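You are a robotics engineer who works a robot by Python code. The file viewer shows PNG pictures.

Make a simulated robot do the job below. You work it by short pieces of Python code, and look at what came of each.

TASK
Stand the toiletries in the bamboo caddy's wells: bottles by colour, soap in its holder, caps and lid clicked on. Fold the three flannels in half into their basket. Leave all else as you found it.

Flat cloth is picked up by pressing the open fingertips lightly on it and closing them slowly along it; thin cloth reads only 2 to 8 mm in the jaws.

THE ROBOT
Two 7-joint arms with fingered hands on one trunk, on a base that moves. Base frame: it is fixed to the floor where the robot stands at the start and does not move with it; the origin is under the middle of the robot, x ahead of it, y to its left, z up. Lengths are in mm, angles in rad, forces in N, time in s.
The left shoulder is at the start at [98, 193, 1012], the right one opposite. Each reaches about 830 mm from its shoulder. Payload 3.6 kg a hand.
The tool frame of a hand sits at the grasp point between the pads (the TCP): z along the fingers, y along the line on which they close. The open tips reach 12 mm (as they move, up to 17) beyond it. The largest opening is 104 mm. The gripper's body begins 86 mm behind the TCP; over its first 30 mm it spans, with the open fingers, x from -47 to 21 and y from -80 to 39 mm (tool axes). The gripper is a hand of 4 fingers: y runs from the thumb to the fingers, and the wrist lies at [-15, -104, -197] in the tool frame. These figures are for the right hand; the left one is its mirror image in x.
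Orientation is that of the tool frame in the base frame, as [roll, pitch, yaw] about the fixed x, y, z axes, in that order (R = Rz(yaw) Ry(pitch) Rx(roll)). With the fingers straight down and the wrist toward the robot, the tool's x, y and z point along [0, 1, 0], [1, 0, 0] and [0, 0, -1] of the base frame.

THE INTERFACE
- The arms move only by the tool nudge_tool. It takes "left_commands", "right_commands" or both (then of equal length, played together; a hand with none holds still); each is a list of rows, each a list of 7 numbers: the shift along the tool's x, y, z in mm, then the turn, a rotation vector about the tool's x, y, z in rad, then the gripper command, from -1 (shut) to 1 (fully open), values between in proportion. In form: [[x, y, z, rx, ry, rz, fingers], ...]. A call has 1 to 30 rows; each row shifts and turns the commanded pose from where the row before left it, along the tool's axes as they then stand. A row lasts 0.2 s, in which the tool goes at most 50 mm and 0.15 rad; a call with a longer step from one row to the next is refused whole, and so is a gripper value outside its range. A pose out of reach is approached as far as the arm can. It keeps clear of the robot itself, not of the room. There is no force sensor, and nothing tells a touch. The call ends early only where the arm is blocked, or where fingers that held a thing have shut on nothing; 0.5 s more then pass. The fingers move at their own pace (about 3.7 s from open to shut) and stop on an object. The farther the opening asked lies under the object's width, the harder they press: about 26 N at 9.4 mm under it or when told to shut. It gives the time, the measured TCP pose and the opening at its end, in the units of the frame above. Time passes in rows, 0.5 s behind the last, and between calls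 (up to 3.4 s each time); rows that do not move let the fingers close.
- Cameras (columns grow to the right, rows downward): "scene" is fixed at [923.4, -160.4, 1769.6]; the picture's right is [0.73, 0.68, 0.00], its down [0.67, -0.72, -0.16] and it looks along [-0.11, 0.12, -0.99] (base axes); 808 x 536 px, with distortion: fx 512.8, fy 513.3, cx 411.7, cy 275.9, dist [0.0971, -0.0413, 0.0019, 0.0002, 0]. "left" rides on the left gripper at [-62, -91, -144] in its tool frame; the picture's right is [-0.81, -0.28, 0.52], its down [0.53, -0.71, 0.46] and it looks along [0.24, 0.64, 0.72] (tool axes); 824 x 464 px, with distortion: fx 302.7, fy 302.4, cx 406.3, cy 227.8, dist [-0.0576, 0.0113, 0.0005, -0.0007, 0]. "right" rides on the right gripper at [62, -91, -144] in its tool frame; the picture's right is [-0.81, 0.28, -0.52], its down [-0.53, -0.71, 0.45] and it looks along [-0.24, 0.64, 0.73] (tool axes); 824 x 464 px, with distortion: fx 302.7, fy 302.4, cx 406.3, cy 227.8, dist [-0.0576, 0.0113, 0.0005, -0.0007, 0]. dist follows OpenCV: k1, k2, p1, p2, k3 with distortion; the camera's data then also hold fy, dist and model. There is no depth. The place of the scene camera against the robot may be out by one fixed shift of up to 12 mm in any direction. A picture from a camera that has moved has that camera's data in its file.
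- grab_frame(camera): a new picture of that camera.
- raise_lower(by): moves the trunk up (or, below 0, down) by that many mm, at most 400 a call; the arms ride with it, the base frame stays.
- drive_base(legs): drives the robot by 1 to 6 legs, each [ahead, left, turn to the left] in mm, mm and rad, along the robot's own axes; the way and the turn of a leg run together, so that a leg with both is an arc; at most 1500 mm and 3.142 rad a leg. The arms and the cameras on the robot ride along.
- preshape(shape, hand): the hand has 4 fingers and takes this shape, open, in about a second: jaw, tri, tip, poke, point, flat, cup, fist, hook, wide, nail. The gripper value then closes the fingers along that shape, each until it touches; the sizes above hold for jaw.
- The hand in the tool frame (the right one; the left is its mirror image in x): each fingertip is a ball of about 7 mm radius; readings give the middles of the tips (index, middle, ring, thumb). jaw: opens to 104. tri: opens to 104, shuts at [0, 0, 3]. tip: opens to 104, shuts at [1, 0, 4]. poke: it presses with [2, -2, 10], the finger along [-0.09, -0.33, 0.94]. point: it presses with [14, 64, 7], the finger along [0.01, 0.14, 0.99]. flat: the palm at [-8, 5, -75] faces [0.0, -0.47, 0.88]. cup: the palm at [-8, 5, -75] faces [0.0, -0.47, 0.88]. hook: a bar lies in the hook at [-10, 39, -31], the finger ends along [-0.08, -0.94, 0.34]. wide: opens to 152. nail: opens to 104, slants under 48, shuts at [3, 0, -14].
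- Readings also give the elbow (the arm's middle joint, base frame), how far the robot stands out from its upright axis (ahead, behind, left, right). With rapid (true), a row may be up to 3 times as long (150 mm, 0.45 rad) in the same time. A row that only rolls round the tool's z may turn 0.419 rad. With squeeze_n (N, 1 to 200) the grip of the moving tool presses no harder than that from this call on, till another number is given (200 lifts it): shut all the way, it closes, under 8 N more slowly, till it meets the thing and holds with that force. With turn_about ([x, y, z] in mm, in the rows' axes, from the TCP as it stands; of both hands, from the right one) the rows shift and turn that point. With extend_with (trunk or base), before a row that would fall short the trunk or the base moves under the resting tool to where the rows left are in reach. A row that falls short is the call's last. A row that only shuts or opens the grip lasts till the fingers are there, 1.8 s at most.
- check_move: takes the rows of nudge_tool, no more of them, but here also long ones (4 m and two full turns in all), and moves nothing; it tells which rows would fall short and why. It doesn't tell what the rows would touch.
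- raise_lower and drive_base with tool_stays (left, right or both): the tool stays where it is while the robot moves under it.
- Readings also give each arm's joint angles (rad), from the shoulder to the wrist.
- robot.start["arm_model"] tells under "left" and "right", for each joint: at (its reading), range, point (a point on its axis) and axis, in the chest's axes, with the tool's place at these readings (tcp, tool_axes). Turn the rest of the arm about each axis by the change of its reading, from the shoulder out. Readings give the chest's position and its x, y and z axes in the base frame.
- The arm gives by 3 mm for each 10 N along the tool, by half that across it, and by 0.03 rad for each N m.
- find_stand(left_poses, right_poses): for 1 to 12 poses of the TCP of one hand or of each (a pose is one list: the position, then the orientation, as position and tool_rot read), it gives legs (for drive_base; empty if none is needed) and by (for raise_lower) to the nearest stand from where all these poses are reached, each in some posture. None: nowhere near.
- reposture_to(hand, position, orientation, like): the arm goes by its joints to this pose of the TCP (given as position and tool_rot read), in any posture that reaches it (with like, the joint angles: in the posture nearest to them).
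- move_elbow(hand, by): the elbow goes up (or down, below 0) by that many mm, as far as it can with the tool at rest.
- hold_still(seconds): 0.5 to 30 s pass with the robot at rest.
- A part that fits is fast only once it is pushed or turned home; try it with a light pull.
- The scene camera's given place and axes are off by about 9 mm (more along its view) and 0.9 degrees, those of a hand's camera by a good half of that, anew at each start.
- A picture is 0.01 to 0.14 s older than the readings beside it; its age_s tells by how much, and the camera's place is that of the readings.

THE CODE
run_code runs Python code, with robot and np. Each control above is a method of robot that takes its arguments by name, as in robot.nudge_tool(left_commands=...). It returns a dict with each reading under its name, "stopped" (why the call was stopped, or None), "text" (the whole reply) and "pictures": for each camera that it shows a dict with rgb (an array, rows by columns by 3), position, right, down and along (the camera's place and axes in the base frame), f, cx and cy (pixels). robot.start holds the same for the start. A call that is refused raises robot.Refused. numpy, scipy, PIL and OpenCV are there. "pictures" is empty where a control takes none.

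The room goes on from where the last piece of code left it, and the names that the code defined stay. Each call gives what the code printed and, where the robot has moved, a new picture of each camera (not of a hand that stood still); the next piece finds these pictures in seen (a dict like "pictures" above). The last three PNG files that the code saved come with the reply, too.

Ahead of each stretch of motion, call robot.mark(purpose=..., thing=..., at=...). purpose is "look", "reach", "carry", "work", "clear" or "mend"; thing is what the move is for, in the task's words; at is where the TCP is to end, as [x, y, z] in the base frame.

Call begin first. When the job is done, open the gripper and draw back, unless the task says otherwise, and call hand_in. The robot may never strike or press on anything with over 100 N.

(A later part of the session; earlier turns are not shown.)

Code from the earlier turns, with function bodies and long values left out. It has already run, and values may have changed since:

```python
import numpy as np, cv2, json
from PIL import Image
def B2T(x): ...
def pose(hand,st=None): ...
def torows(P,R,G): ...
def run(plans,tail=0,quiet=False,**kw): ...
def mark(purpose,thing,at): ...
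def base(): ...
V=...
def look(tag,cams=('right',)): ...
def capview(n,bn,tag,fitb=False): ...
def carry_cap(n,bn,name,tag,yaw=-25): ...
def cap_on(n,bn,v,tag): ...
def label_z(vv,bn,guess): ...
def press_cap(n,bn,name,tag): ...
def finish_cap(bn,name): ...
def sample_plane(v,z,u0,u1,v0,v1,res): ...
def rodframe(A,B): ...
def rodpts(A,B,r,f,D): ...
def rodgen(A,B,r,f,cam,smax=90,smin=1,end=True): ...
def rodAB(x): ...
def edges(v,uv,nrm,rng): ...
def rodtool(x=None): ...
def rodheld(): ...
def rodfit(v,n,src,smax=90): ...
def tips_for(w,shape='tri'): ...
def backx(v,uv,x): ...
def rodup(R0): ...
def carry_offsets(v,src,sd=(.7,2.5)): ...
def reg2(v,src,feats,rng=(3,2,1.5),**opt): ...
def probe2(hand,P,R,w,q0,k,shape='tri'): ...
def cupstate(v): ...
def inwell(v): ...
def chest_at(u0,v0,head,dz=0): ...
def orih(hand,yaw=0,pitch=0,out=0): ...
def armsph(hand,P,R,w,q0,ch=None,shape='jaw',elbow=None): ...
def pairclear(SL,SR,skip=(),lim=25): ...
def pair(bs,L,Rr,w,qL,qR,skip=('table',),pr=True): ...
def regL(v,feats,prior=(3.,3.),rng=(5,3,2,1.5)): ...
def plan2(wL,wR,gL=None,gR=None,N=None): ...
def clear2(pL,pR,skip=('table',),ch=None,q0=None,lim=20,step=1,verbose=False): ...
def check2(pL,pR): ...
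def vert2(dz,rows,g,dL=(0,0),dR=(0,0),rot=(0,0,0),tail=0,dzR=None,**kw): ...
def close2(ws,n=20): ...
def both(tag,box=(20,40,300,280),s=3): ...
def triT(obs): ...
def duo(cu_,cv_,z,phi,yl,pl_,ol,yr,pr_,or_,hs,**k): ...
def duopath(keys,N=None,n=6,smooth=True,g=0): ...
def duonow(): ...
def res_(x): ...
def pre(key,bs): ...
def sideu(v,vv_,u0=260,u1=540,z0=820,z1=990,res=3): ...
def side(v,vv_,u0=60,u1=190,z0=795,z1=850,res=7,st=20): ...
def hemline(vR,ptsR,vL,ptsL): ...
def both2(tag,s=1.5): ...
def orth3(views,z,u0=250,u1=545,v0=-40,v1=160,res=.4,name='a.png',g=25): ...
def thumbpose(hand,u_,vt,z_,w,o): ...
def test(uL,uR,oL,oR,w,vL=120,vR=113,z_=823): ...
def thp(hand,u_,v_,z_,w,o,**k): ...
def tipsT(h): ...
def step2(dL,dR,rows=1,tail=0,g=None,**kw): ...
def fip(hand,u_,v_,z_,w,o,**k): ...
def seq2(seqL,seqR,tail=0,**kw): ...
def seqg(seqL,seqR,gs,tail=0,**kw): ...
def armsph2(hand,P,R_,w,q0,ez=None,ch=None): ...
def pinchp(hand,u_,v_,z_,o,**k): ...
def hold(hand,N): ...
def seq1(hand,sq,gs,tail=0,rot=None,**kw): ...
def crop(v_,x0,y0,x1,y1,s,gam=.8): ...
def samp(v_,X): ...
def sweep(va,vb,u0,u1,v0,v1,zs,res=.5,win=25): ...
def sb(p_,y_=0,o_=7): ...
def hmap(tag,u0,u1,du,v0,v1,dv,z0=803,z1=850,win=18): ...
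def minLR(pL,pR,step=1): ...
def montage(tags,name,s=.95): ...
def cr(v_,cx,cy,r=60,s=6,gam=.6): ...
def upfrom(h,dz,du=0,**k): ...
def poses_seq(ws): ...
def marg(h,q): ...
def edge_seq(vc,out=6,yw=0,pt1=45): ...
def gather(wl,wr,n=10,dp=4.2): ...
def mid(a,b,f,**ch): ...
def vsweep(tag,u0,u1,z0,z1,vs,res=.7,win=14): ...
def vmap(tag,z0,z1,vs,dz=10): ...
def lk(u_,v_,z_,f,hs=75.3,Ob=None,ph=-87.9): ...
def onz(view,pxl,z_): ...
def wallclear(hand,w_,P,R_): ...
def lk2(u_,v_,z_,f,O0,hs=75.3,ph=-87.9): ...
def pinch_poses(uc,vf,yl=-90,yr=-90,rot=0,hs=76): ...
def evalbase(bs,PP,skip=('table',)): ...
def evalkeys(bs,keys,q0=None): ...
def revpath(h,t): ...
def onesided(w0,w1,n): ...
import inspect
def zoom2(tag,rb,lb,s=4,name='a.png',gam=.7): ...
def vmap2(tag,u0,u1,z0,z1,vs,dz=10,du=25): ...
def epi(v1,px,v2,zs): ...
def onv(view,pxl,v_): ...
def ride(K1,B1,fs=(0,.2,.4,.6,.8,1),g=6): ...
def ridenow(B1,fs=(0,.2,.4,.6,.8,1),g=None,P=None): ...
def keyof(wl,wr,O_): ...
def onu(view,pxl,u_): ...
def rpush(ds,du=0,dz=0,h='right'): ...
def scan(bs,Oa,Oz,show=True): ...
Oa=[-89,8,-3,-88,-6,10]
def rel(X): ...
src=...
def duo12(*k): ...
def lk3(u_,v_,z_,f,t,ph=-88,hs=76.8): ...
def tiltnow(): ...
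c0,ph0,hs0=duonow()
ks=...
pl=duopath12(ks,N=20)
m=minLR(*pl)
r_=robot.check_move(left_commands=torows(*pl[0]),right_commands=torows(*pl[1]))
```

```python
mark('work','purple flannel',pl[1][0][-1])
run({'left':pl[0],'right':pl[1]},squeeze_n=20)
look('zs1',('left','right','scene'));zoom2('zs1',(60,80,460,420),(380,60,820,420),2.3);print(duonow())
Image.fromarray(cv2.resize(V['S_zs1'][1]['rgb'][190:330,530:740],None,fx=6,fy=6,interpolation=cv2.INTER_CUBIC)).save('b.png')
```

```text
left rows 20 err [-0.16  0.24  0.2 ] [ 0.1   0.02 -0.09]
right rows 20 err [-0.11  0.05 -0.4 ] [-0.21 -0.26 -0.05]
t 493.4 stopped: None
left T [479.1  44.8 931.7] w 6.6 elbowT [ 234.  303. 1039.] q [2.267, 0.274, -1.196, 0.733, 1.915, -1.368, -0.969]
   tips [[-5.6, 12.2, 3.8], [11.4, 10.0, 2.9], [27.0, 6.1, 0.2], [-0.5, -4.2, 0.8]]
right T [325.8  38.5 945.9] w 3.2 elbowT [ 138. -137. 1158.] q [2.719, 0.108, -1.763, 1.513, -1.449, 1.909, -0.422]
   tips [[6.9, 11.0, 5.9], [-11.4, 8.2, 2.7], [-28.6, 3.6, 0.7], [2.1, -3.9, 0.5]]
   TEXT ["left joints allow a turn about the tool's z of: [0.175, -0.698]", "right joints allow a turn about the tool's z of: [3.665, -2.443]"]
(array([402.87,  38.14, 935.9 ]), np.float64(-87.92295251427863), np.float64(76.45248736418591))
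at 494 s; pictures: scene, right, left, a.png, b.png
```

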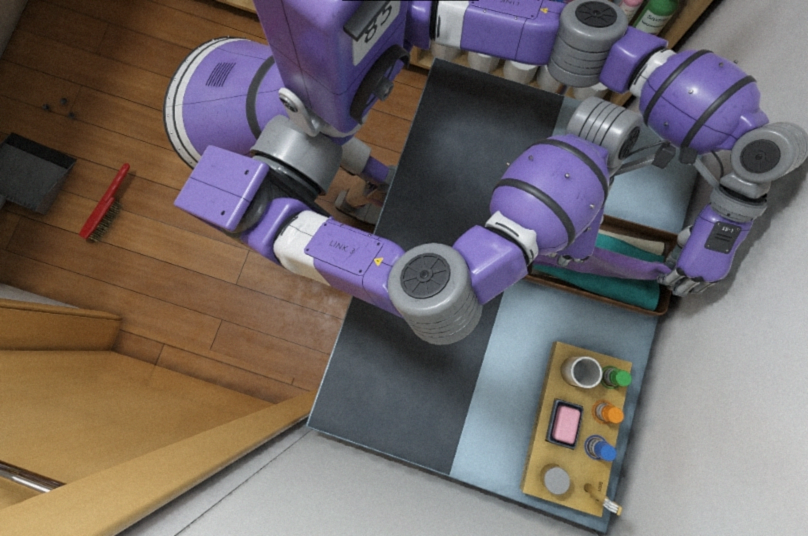

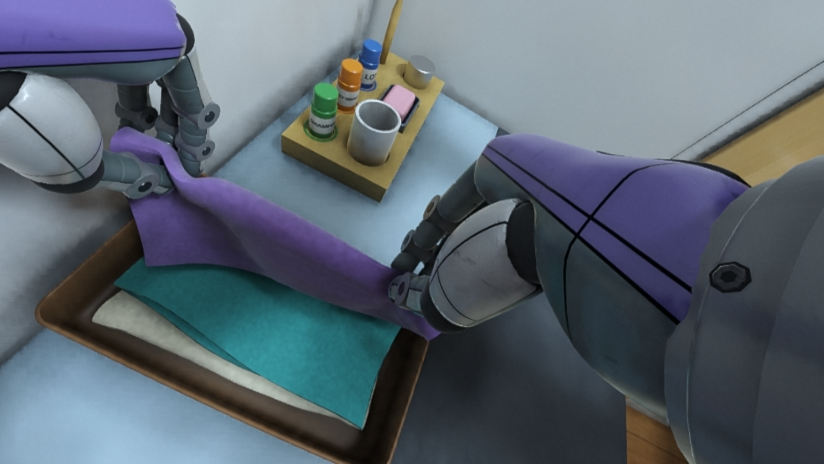

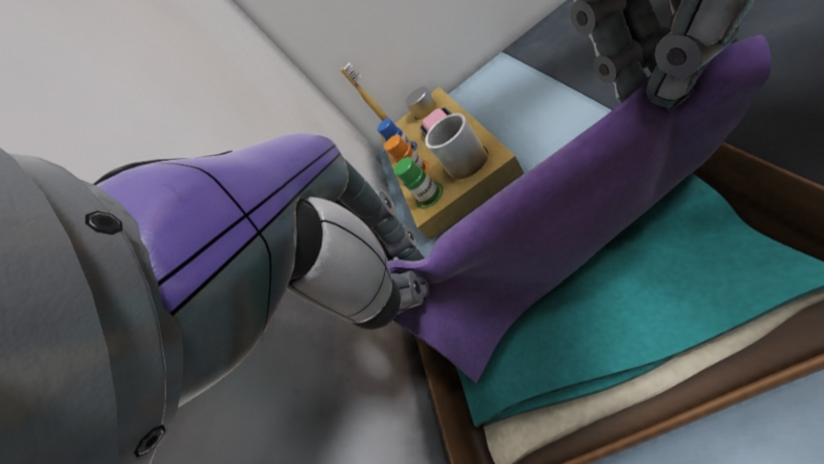

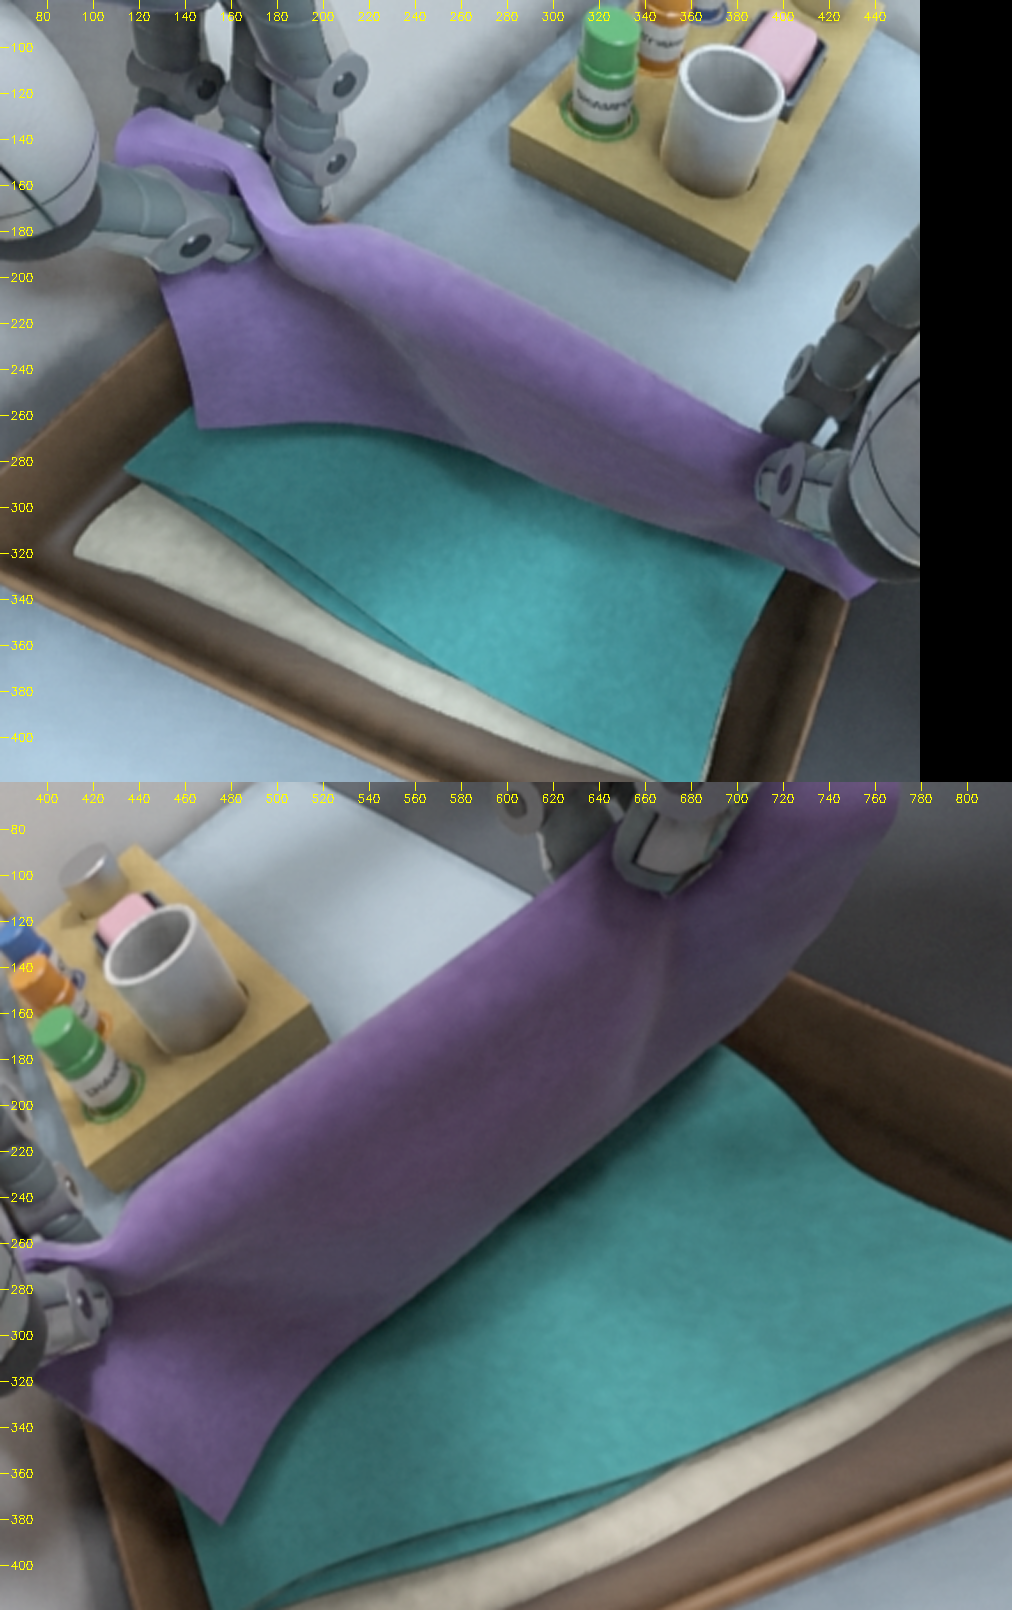

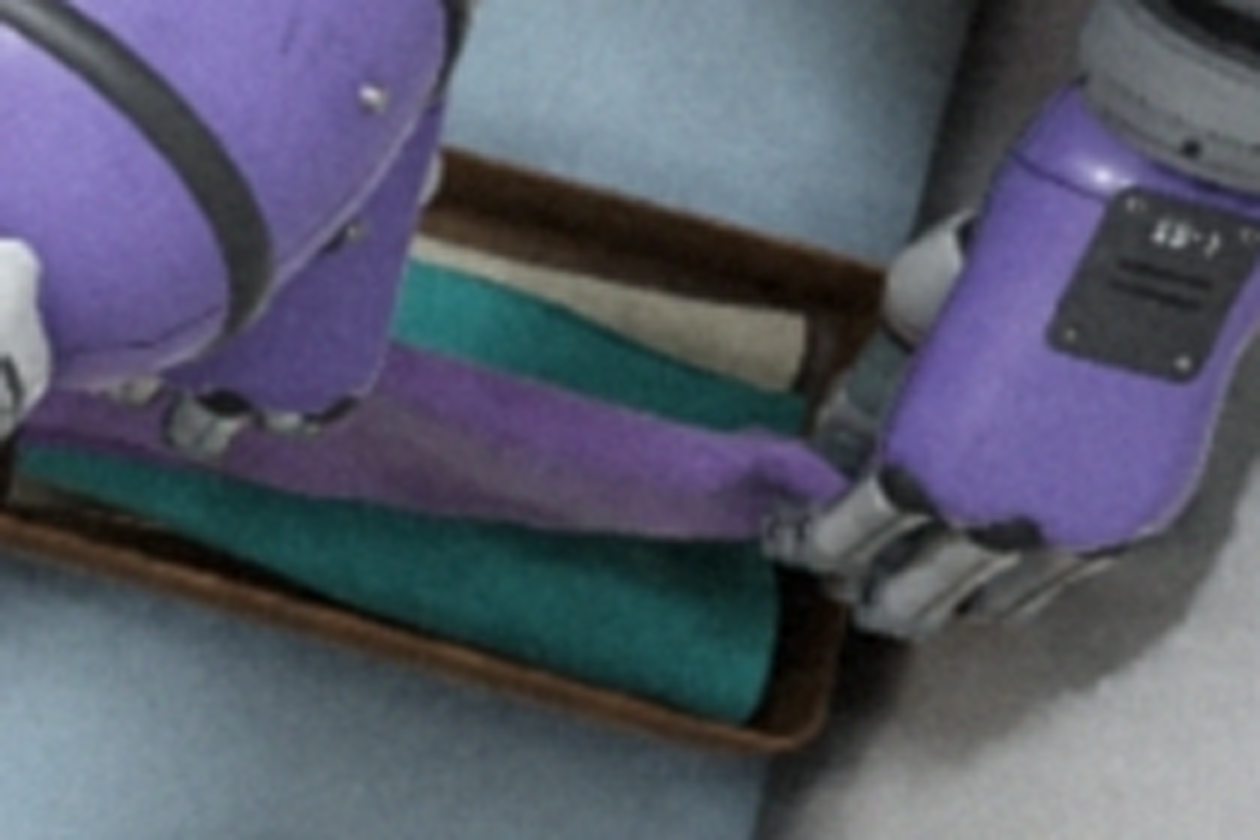

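```python
X,e=triT([('R_zs1',(146,266)),('L_zs1',(476,383))]);print(X,rel(X),e)
for px in [(720,145),(695,172),(655,208),(600,249),(560,281),(525,311),(500,337)]:
    print('thumbside',px,[onz('L_zs1',px,z_).tolist() for z_ in (845,852,860)])
for px in [(200,263),(240,269),(280,284),(320,300),(360,313),(395,324)]:
    print('thumbsideR',px,[onz('R_zs1',px,z_).tolist() for z_ in (845,852,860)])
for px in [(535,263),(555,265),(575,271),(600,275),(620,279),(640,280),(655,280)]:
    print('scene',px,[onz('S_zs1',px,z_).tolist() for z_ in (845,855,865)])
orth3(['R_zs1','L_zs1','S_zs1'],846,250,545,-40,160,.45,'b.png')
vmap2('zs1',300,480,845,925,np.arange(0,100,1.),du=20)
```

```text
[488.3  84.4 858.3] [ 87.1  43.1 -77.6] [array([-0. , -0.1]), array([0.1, 0. ])]
thumbside (720, 145) [[273.0, 16.9, 845.0], [277.6, 21.3, 852.0], [283.0, 26.3, 860.0]]
thumbside (695, 172) [[296.8, 24.6, 845.0], [300.7, 28.7, 852.0], [305.1, 33.5, 860.0]]
thumbside (655, 208) [[330.9, 32.3, 845.0], [333.6, 36.2, 852.0], [336.8, 40.6, 860.0]]
thumbside (600, 249) [[374.7, 38.0, 845.0], [376.0, 41.7, 852.0], [377.5, 45.9, 860.0]]
thumbside (560, 281) [[408.7, 44.0, 845.0], [408.9, 47.5, 852.0], [409.1, 51.5, 860.0]]
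thumbside (525, 311) [[440.1, 50.9, 845.0], [439.3, 54.2, 852.0], [438.3, 58.0, 860.0]]
thumbside (500, 337) [[464.4, 59.1, 845.0], [462.8, 62.1, 852.0], [460.9, 65.6, 860.0]]
thumbsideR (200, 263) [[466.3, 62.2, 845.0], [463.3, 63.7, 852.0], [459.8, 65.3, 860.0]]
thumbsideR (240, 269) [[438.6, 51.5, 845.0], [436.3, 53.2, 852.0], [433.7, 55.2, 860.0]]
thumbsideR (280, 284) [[405.2, 46.8, 845.0], [403.8, 48.7, 852.0], [402.3, 50.8, 860.0]]
thumbsideR (320, 300) [[370.5, 42.9, 845.0], [370.0, 44.9, 852.0], [369.5, 47.1, 860.0]]
thumbsideR (360, 313) [[335.8, 36.8, 845.0], [336.3, 38.9, 852.0], [336.9, 41.4, 860.0]]
thumbsideR (395, 324) [[304.3, 31.1, 845.0], [305.7, 33.4, 852.0], [307.3, 36.0, 860.0]]
scene (535, 263) [[293.8, 12.8, 845.0], [292.1, 10.4, 855.0], [290.3, 7.9, 865.0]]
scene (555, 265) [[328.4, 20.3, 845.0], [326.2, 17.8, 855.0], [324.1, 15.2, 865.0]]
scene (575, 271) [[364.6, 20.8, 845.0], [362.1, 18.2, 855.0], [359.5, 15.7, 865.0]]
scene (600, 275) [[407.8, 27.4, 845.0], [404.8, 24.8, 855.0], [401.7, 22.2, 865.0]]
scene (620, 279) [[442.4, 31.2, 845.0], [439.0, 28.6, 855.0], [435.6, 26.0, 865.0]]
scene (640, 280) [[475.4, 40.2, 845.0], [471.6, 37.5, 855.0], [467.8, 34.7, 865.0]]
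scene (655, 280) [[499.6, 48.2, 845.0], [495.6, 45.4, 855.0], [491.6, 42.6, 865.0]]
        480    460    440    420    400    380    360    340    320    300
 925   69/7   81/6   99/5   47/4   49/4   97/4   32/4    4/6    9/2   80/7
 915   69/7   82/5   96/6   45/3   53/3   96/3   87/5   60/5   44/3   80/7
 905   55/7   93/3   95/5   72/3   97/2   54/4   54/5   46/4   42/4   80/6
 895   54/6   91/5   45/5   70/3   40/4   54/3   52/4   40/3   45/5   79/5
 885   76/6   89/6   87/4   48/5   99/4   53/2   50/3   45/5   35/5   67/2
 875   78/8   87/6   49/4   48/6   86/4   51/4   49/6   45/7   31/4    8/4
 865   80/9   84/6    0/4   48/6   49/6   50/5   49/5   45/6   27/5    5/5
 855   83/9   65/7   54/6   48/6   48/7   75/4   83/3   46/4   23/5    1/6
 845   81/9   66/8   59/7   48/6   48/5   55/4   48/3   45/6   20/7   41/6
at 494 s; pictures: b.png
```

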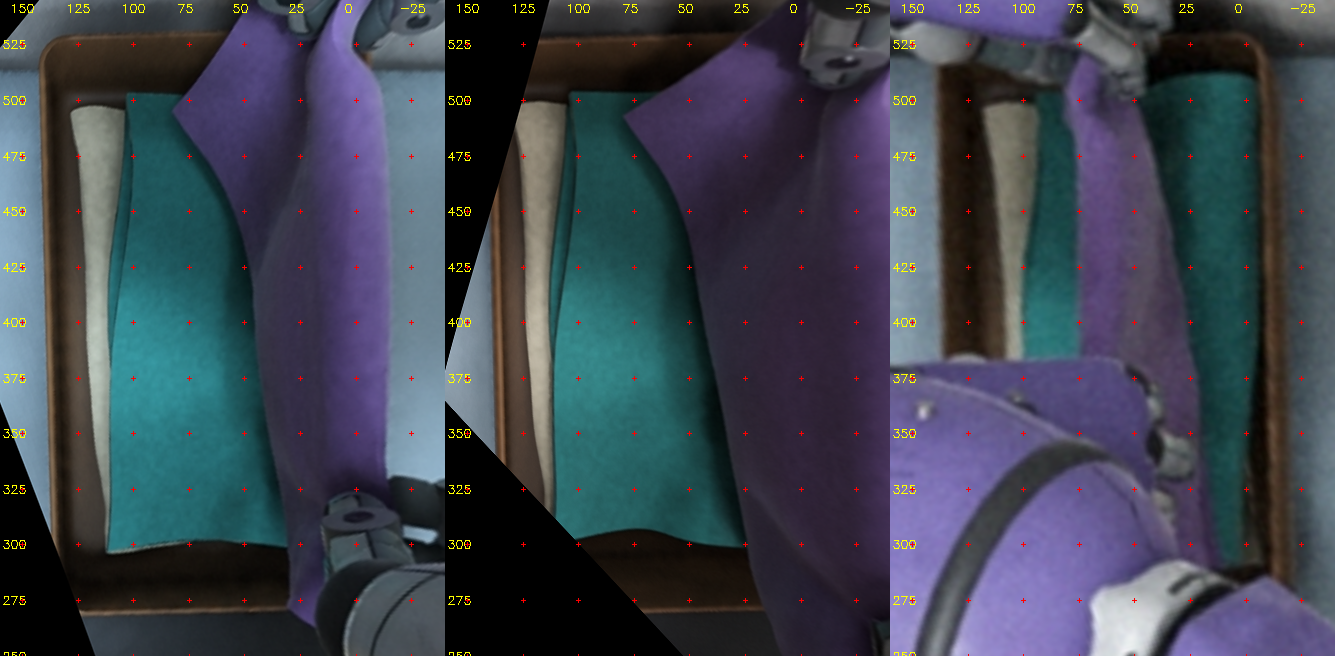

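```python
def ev12(k,bs=None):
    a,b_=duo12(*k);a['g']=b_['g']=6;bs=bs or (*base()[0],base()[1]);r_=evalbase(bs,[(a,b_)]);return float(r_[0]),r_[1],{x:y for x,y in r_[2].items() if y<35},r_[3][0],r_[4]
for k in [(403,4,928,-98,-92,25,-3,-91,-6,10,76.8,26),(409,4,928,-98,-92,25,-7,-91,-6,10,76.8,26),(409,4,928,-98,-92,20,-7,-91,-6,12,76.8,26),(412,4,928,-98,-92,25,-10,-91,-6,12,76.8,26),(409,4,928,-98,-89,25,-7,-88,-6,12,76.8,26),
          (409,45,915,-95,-90,22,-7,-89,-6,12,76.8,22),(409,45,915,-95,-90,16,-7,-89,-6,12,76.8,22),
          (406,98,856,-93,-89,8,-5,-88,-7,11,76.8,-5),(406,98,856,-93,-89,5,-5,-88,-9,11,76.8,-5),(406,98,856,-93,-92,8,-5,-88,-7,11,76.8,-5),(406,98,856,-93,-92,12,-5,-90,-5,11,76.8,-5)]:
    print(k,ev12(k))
```

```text
(403, 4, 928, -98, -92, 25, -3, -91, -6, 10, 76.8, 26) (0.0, 0.09, {'Lback': -0.2}, array([ 235.,  299., 1001.]), array([ 2.14,  0.26, -1.11,  0.71,  2.12, -1.22, -1.16]))
(409, 4, 928, -98, -92, 25, -7, -91, -6, 10, 76.8, 26) (0.0, 0.09, {'Lback': 3.3}, array([235., 305., 998.]), array([ 2.13,  0.28, -1.11,  0.76,  2.1 , -1.18, -1.2 ]))
(409, 4, 928, -98, -92, 20, -7, -91, -6, 12, 76.8, 26) (0.0, 0.11, {'Lback': 5.6}, array([ 236.,  297., 1011.]), array([ 2.17,  0.25, -1.16,  0.74,  2.06, -1.2 , -1.15]))
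(412, 4, 928, -98, -92, 25, -10, -91, -6, 12, 76.8, 26) (0.0, 0.11, {'Lback': 7.5}, array([235., 311., 995.]), array([ 2.12,  0.3 , -1.11,  0.8 ,  2.08, -1.15, -1.22]))
(409, 4, 928, -98, -89, 25, -7, -88, -6, 12, 76.8, 26) (0.0, 0.13, {'Lback': 12.9}, array([234., 318., 994.]), array([ 2.11,  0.32, -1.12,  0.86,  2.07, -1.11, -1.11]))
(409, 45, 915, -95, -90, 22, -7, -89, -6, 12, 76.8, 22) (0.0, 0.13, {'Lback': 10.1, 'Lmop': 33.0}, array([230., 345., 993.]), array([ 2.11,  0.41, -1.13,  0.9 ,  2.07, -1.17, -1.14]))
(409, 45, 915, -95, -90, 16, -7, -89, -6, 12, 76.8, 22) (0.0, 0.13, {'Lback': 12.2}, array([ 233.,  336., 1008.]), array([ 2.17,  0.38, -1.2 ,  0.88,  2.02, -1.2 , -1.08]))
(406, 98, 856, -93, -89, 8, -5, -88, -7, 11, 76.8, -5) (0.0, 0.21, {'LR': 10.2, 'Lback': 12.7, 'Lmop': 17.2, 'RbN': 24.7, 'LbF': 16.2, 'LbL': 20.4, 'RbL': 8.2}, array([227., 364., 999.]), array([ 2.14,  0.47, -1.27,  0.94,  1.97, -1.24, -1.05]))
(406, 98, 856, -93, -89, 5, -5, -88, -9, 11, 76.8, -5) (0.0, 0.23, {'LR': 8.1, 'Lback': 13.1, 'Lmop': 21.9, 'RbN': 24.7, 'LbF': 15.8, 'LbL': 20.7, 'RbL': 8.6}, array([ 229.,  358., 1006.]), array([ 2.17,  0.45, -1.3 ,  0.93,  1.94, -1.25, -1.02]))
(406, 98, 856, -93, -92, 8, -5, -88, -7, 11, 76.8, -5) (0.0, 0.21, {'LR': 12.0, 'Lback': 5.7, 'Lmop': 24.6, 'RbN': 24.7, 'LbF': 16.4, 'LbL': 20.4, 'RbL': 8.2}, array([ 229.,  354., 1001.]), array([ 2.15,  0.44, -1.26,  0.88,  1.99, -1.29, -1.13]))
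(406, 98, 856, -93, -92, 12, -5, -90, -5, 11, 76.8, -5) (0.0, 0.18, {'LR': 15.3, 'Lback': 4.4, 'Lmop': 19.7, 'RbN': 24.5, 'LbF': 16.8, 'LbL': 20.1, 'RbL': 7.8}, array([227., 361., 992.]), array([ 2.11,  0.46, -1.22,  0.88,  2.03, -1.27, -1.17]))
at 494 s; pictures: none, as the robot has not moved
```

```python
c0,ph0,hs0=duonow()
O2=[-89,24,-7,-88,-6,12]
ks=[(*c0,ph0,*Oa,76.8,tiltnow()),(406,20,937,-93,*(np.array(Oa)*.45+np.array(O2)*.55),76.8,12),(409,4,935,-98,*O2,76.8,14),(409,3,928,-98,*O2,76.8,24)]
pl=duopath12(ks,N=12);clear2(*pl,lim=30);m=minLR(*pl);print(m)
r_=robot.check_move(left_commands=torows(*pl[0]),right_commands=torows(*pl[1]));print(r_['text'][:30])
if m>5 and r_['text'].startswith('every'):
    mark('mend','purple flannel',pl[1][0][-1])
    run({'left':pl[0],'right':pl[1]},squeeze_n=20)
    look('zs2',('left','right','scene'));zoom2('zs2',(60,80,460,420),(380,60,820,420),2.3);print(duonow())
    orth3(['R_zs2','L_zs2','S_zs2'],845,250,545,-60,140,.45,'b.png')
```

```text
largest step 7.1 0.043
rows 12 clear {'LR': (23.1, 0), 'Lback': (9.4, 0)} ikerr [0. 0.] 
  qL [ 2.1   0.3  -1.07  0.85  2.   -1.14 -1.09] [234. 313. 992.] qR [ 2.72  0.17 -1.78  1.57 -1.49  1.88 -0.43] [ 135. -157. 1158.]
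24.8
every row is in reach
left fin
left rows 12 err [ 0.12 -0.39 -0.01] [ 0.02 -0.05  0.37]
right rows 12 err [-0.4  -0.2   0.42] [ 0.32  0.27 -0.11]
t 496.3 stopped: None
left T [484.   -3.5 917.3] w 6.0 elbowT [234. 313. 989.] q [2.093, 0.3, -1.049, 0.86, 1.972, -1.138, -1.073]
   tips [[-4.4, 12.3, 3.5], [10.5, 9.2, 3.3], [27.0, 6.1, 0.2], [-0.1, -3.2, 1.3]]
right T [332.7  16.5 943.7] w 3.2 elbowT [ 133. -157. 1161.] q [2.731, 0.173, -1.796, 1.562, -1.47, 1.866, -0.433]
   tips [[6.9, 11.0, 5.9], [-11.4, 8.2, 2.7], [-28.6, 3.6, 0.7], [2.1, -3.9, 0.5]]
   TEXT ["left joints allow a turn about the tool's z of: [0.175, -1.222]", "right joints allow a turn about the tool's z of: [3.665, -2.269]"]
(array([408.86,   2.72, 928.2 ]), np.float64(-98.04557512022494), np.float64(76.15325016161263))
at 496 s; pictures: scene, right, left, a.png, b.png
```

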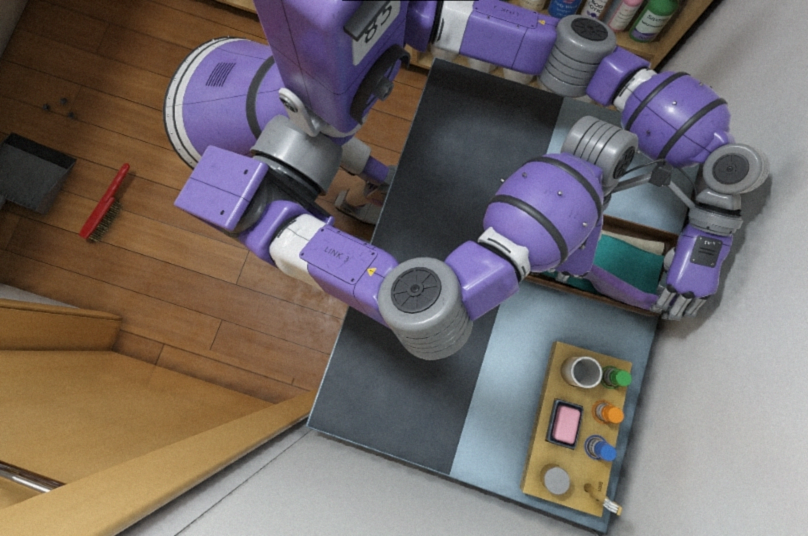

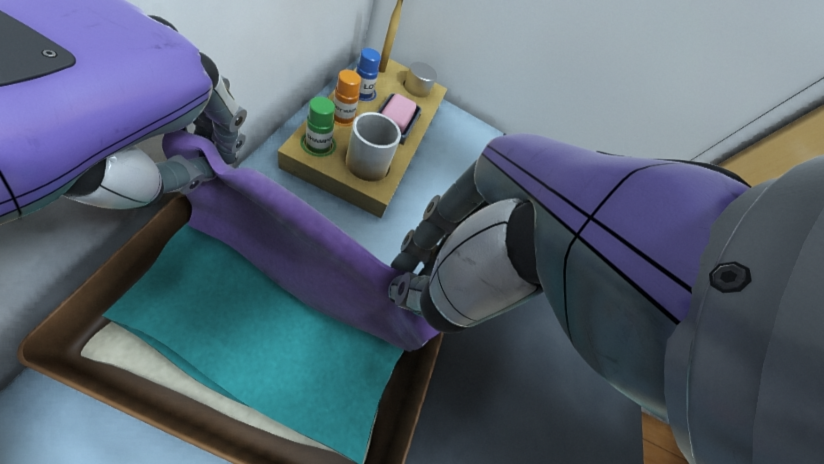

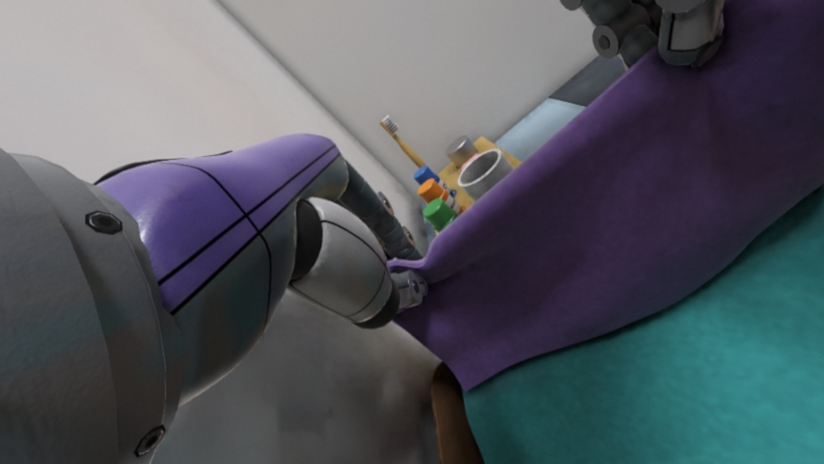

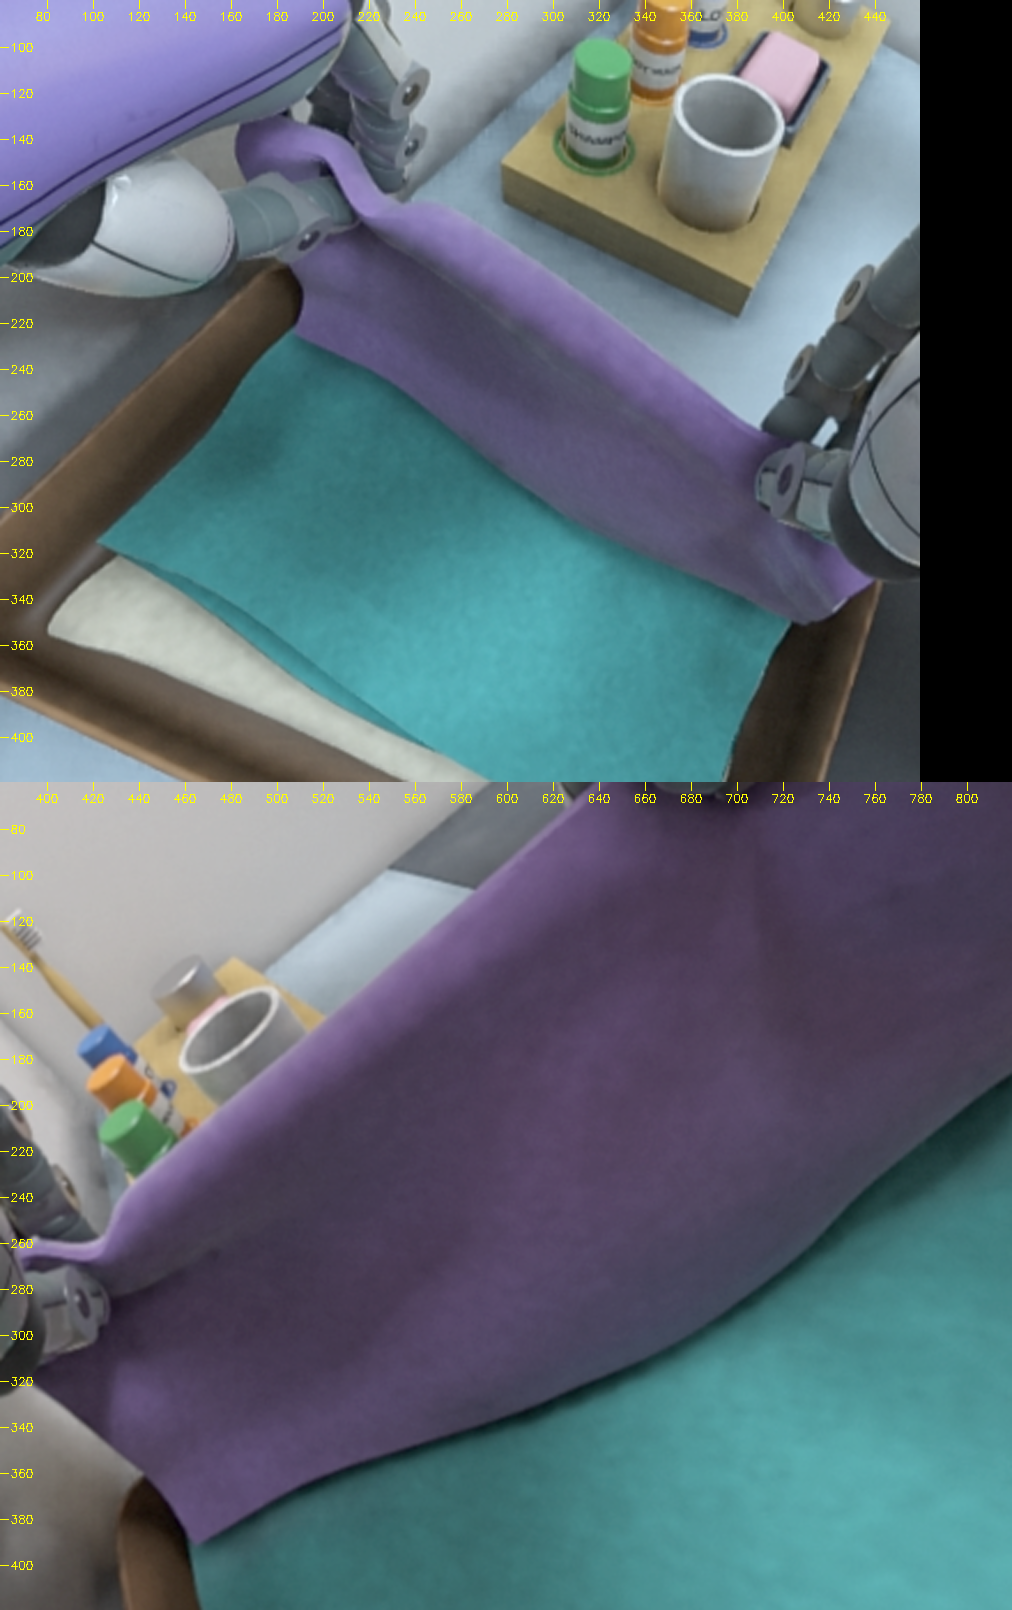

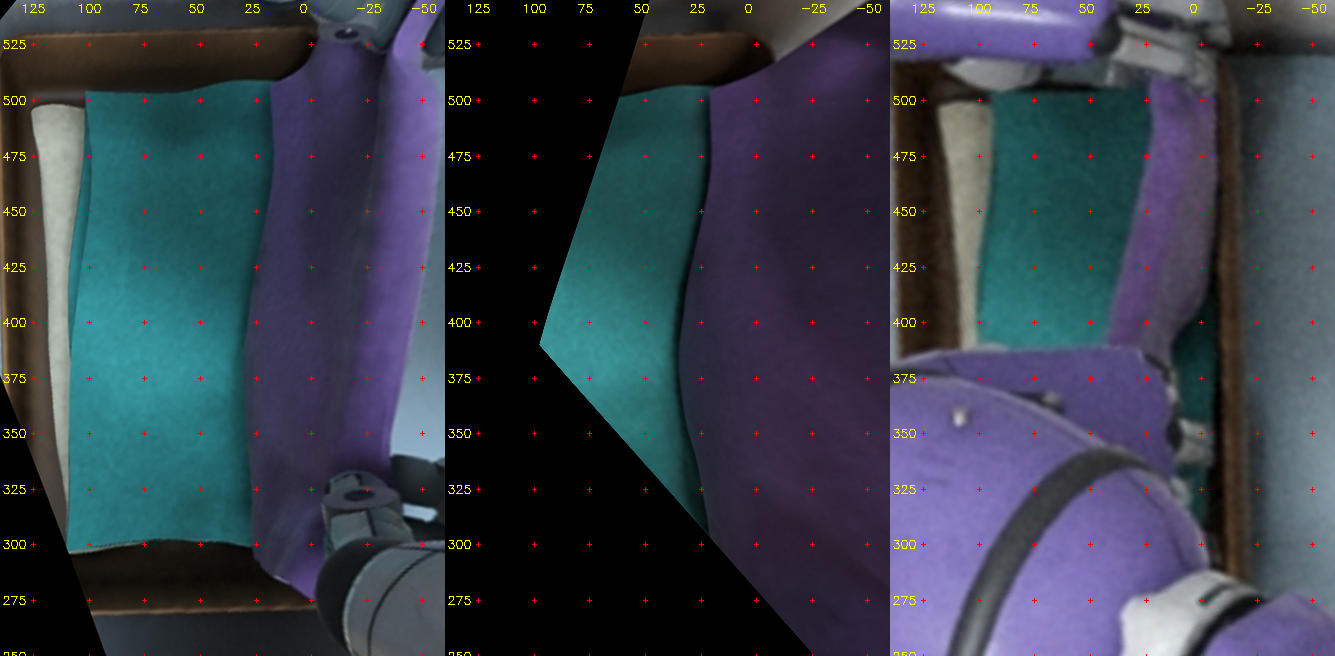

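```python
def kfn(u_,vf,zf,vn,zn,O_,hs=76.8):
    t=zn-zf;hh=np.sqrt(hs*hs-t*t/4);ph=-90+np.degrees(np.arcsin((vf-vn)/2/hh))
    return (u_,(vf+vn)/2,(zf+zn)/2,ph,*O_,hs,t)
c0,ph0,hs0=duonow();O3=[-89,20,-7,-88,-6,12]
ks=[(*c0,ph0,*O2,76.8,tiltnow()),kfn(409,-16,928,5,943,O2),kfn(409,-10,923,9,938,O2),kfn(409,12,918,19,930,O2),kfn(409,38,909,40,919,O3)]
pl=duopath12(ks,N=16);clear2(*pl,lim=35);m=minLR(*pl);print(m);print([B2T(x).round().tolist() for x in pl[0][0]])
if m>5:
    mark('work','purple flannel',pl[1][0][-1])
    run({'left':pl[0],'right':pl[1]},squeeze_n=20)
    look('zs3',('left','right','scene'));zoom2('zs3',(60,80,460,420),(380,60,820,420),2.3);print(duonow())
    orth3(['R_zs3','L_zs3','S_zs3'],845,250,545,-60,140,.45,'b.png')
```

```text
largest step 6.4 0.016
rows 16 clear {'LR': (56.0, 16), 'Lback': (11.7, 9)} ikerr [0. 0.] 
  qL [ 2.1   0.39 -1.06  0.91  1.96 -1.2  -1.07] [231. 340. 991.] qR [ 2.7   0.1  -1.8   1.54 -1.48  1.85 -0.37] [ 143. -134. 1151.]
56.0
[[484.0, -4.0, 917.0], [484.0, -6.0, 920.0], [484.0, -9.0, 925.0], [485.0, -11.0, 929.0], [485.0, -10.0, 928.0], [485.0, -5.0, 924.0], [485.0, 0.0, 922.0], [485.0, 6.0, 921.0], [485.0, 12.0, 920.0], [485.0, 17.0, 919.0], [485.0, 21.0, 918.0], [485.0, 26.0, 916.0], [485.0, 30.0, 915.0], [485.0, 35.0, 913.0], [485.0, 39.0, 912.0], [485.0, 41.0, 911.0], [485.0, 42.0, 911.0]]
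left rows 16 err [ 0.48 -0.32 -0.31] [-0.37  0.12 -0.26]
right rows 16 err [ 0.06 -0.28 -0.98] [0.04 0.14 0.18]
t 499.7 stopped: None
left T [485.8  42.  910.3] w 5.8 elbowT [231. 340. 993.] q [2.105, 0.387, -1.082, 0.895, 1.988, -1.199, -1.087]
   tips [[-4.4, 12.3, 3.5], [10.5, 9.2, 3.3], [27.0, 6.1, 0.2], [-0.1, -3.2, 1.3]]
right T [331.6  42.9 921.3] w 3.2 elbowT [ 143. -135. 1150.] q [2.691, 0.099, -1.799, 1.541, -1.482, 1.85, -0.377]
   tips [[6.9, 11.0, 5.9], [-11.4, 8.2, 2.7], [-28.6, 3.6, 0.7], [2.1, -3.9, 0.5]]
   TEXT ["left joints allow a turn about the tool's z of: [0.349, -1.047]", "right joints allow a turn about the tool's z of: [3.665, -2.443]"]
(array([409.26,  38.7 , 913.37]), np.float64(-90.76951047116528), np.float64(76.83492874020462))
at 500 s; pictures: scene, right, left, a.png, b.png
```

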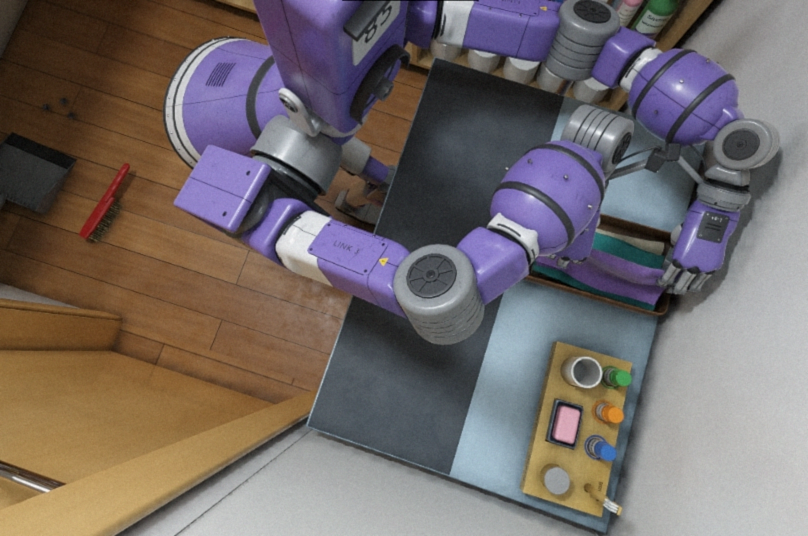

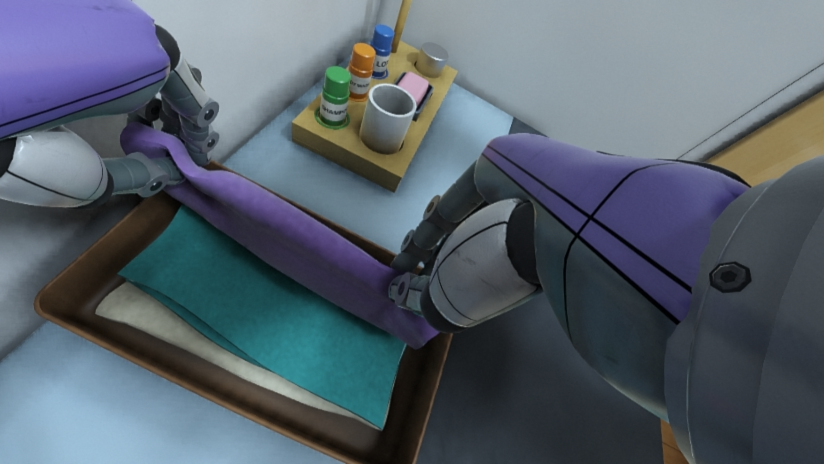

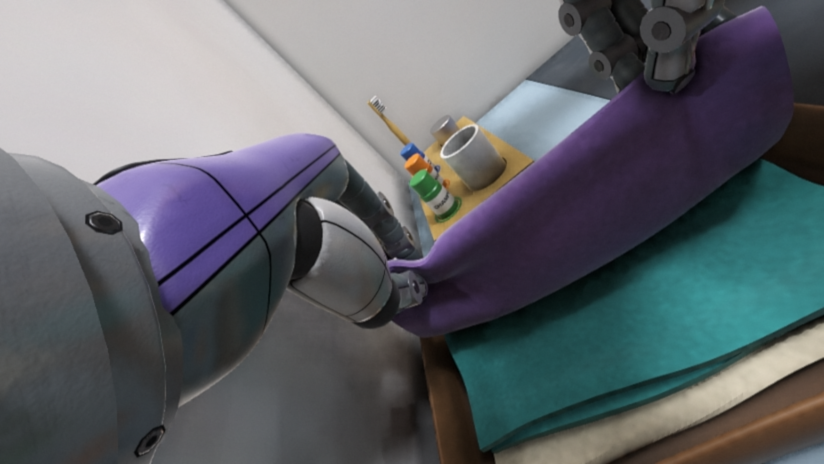

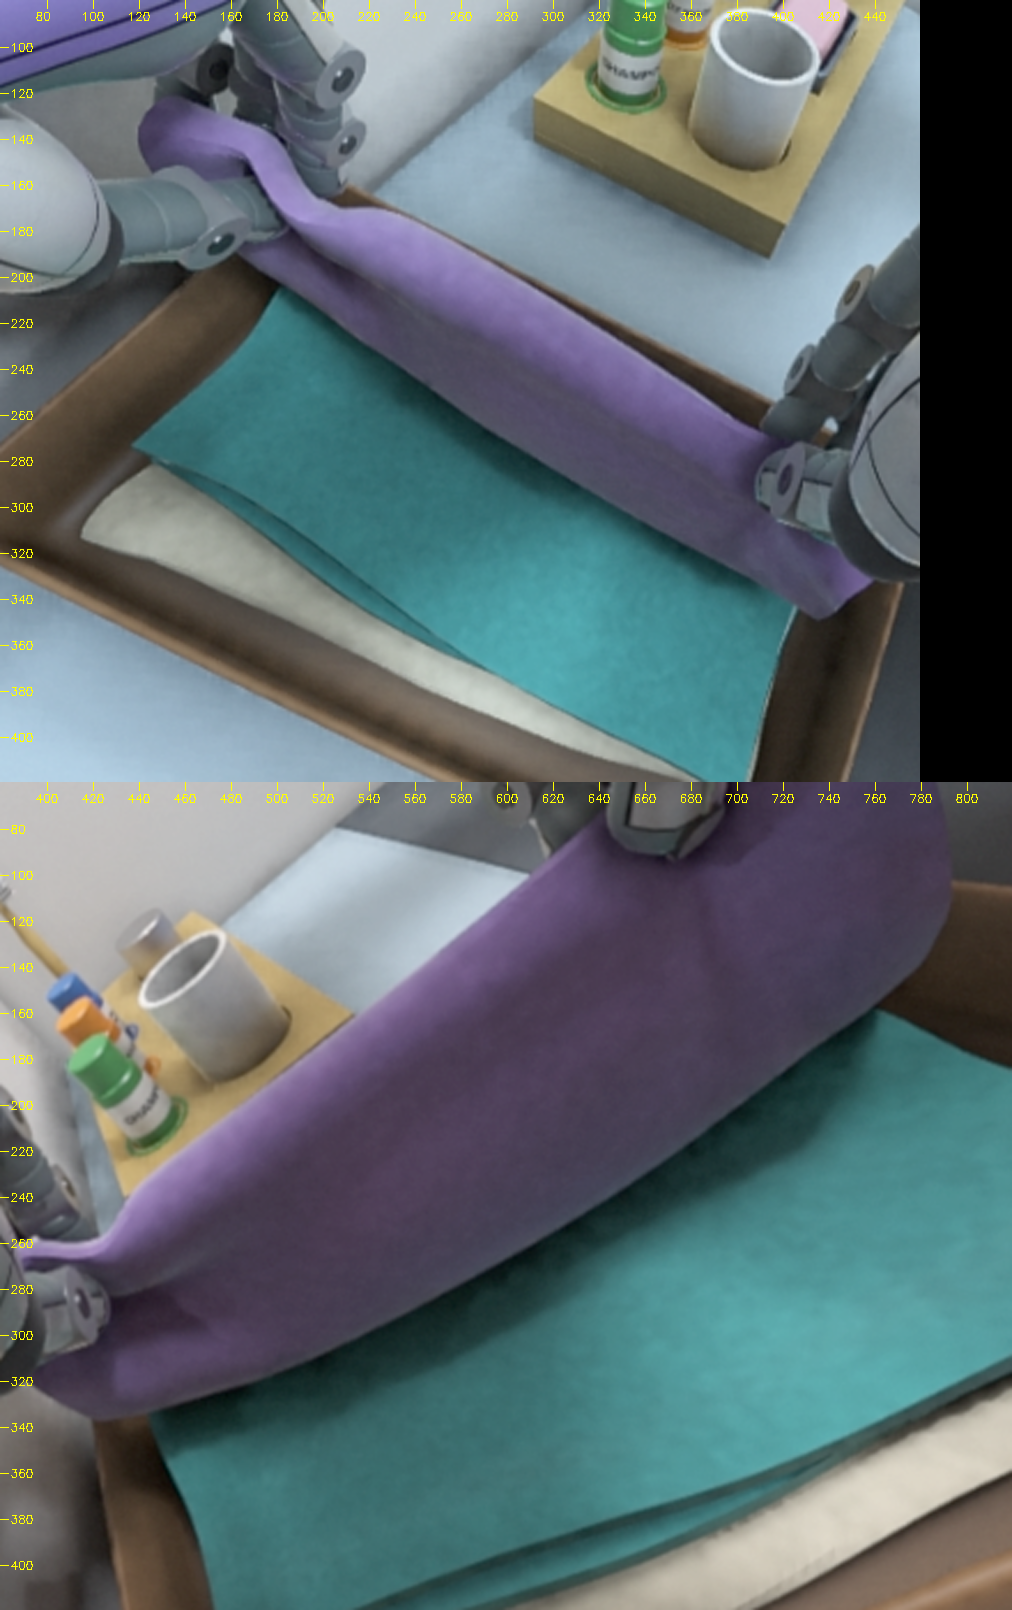

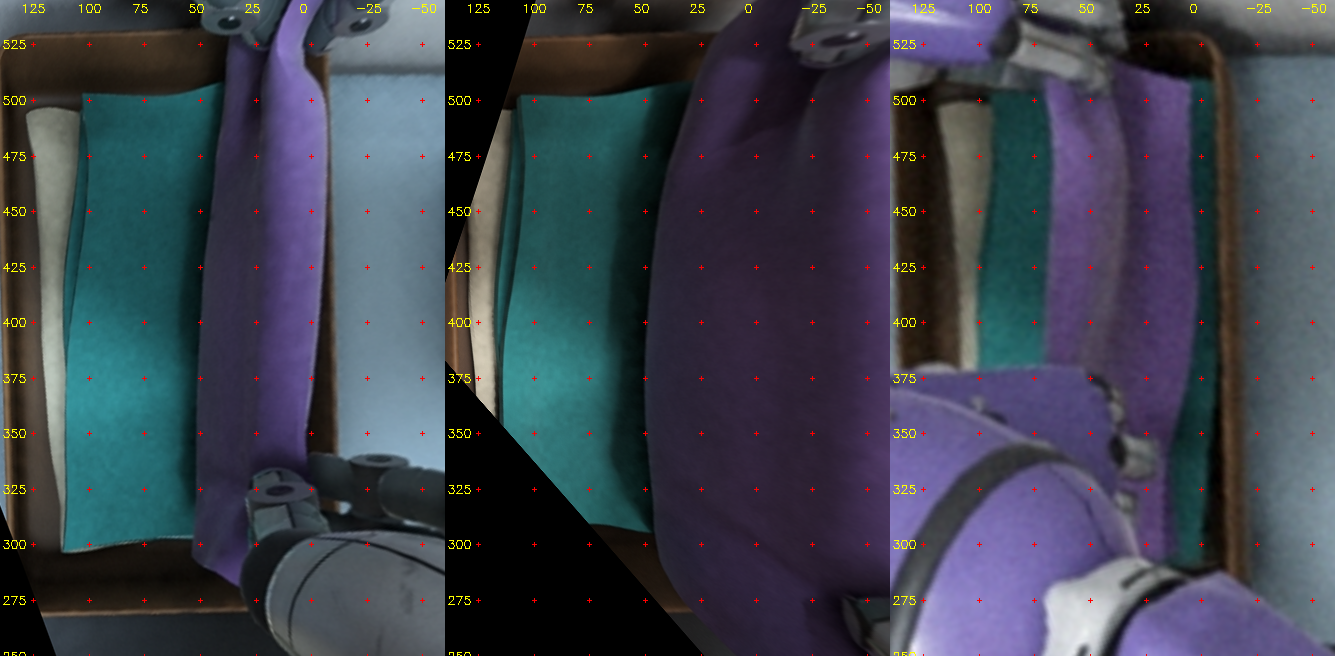

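```python
c0,ph0,hs0=duonow();O4=[-89,13,-6,-88,-6,11]
ks=[(*c0,ph0,*O3,76.8,tiltnow()),kfn(408.5,55,894,60,900,np.array(O3)*.5+np.array(O4)*.5),kfn(408,70,875,79,876,O4),kfn(407.5,76,867,87,866,O4)]
pl=duopath12(ks,N=12);clear2(*pl,lim=35);m=minLR(*pl);print(m)
def sc(tags,name='c.png'):
    Image.fromarray(np.concatenate([cv2.resize((255*(V['S_'+t][1]['rgb'][205:325,510:700]/255.)**.75).astype(np.uint8),None,fx=6,fy=6,interpolation=cv2.INTER_CUBIC) for t in tags],0)).save(name)
if m>5:
    mark('work','purple flannel',pl[1][0][-1])
    run({'left':pl[0],'right':pl[1]},squeeze_n=20)
    look('zs4',('left','right','scene'));print(duonow())
    orth3(['R_zs4','L_zs4','S_zs4'],848,250,545,-40,160,.45,'b.png');sc(['zs3','zs4'])
```

```text
largest step 6.9 0.018
rows 12 clear {'LR': (18.9, 12), 'Lback': (11.3, 0), 'Lmop': (21.3, 12), 'LbF': (24.6, 12), 'RbN': (30.0, 12), 'RbL': (27.6, 12)} ikerr [0. 0.] 
  qL [ 2.08  0.45 -1.14  0.95  1.93 -1.23 -1.07] [227. 359. 985.] qR [ 2.6  -0.05 -1.84  1.45 -1.5   1.81 -0.3 ] [ 159.  -90. 1120.]
18.9
left rows 12 err [-0.42  1.25  0.08] [ 0.53 -0.12  0.13]
right rows 12 err [0.2  0.11 0.31] [-0.05 -0.35  0.27]
t 502.6 stopped: None
left T [483.4  81.3 869.2] w 5.8 elbowT [227. 360. 984.] q [2.077, 0.454, -1.131, 0.958, 1.913, -1.23, -1.056]
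   tips [[-4.4, 12.3, 3.5], [10.5, 9.2, 3.3], [27.0, 6.1, 0.2], [-0.1, -4.0, 0.9]]
right T [330.4  90.3 869.6] w 3.2 elbowT [ 165.  -95. 1104.] q [2.534, -0.035, -1.761, 1.456, -1.58, 1.878, -0.298]
   tips [[6.9, 11.0, 5.9], [-11.4, 8.2, 2.7], [-28.6, 3.6, 0.7], [2.1, -3.9, 0.5]]
   TEXT ["left joints allow a turn about the tool's z of: [0.349, -0.698]", "right joints allow a turn about the tool's z of: [3.491, -2.443]"]
(array([407.42,  82.19, 866.68]), np.float64(-93.69089864781019), np.float64(76.43831171397005))
at 503 s; pictures: scene, right, left, b.png, c.png
```

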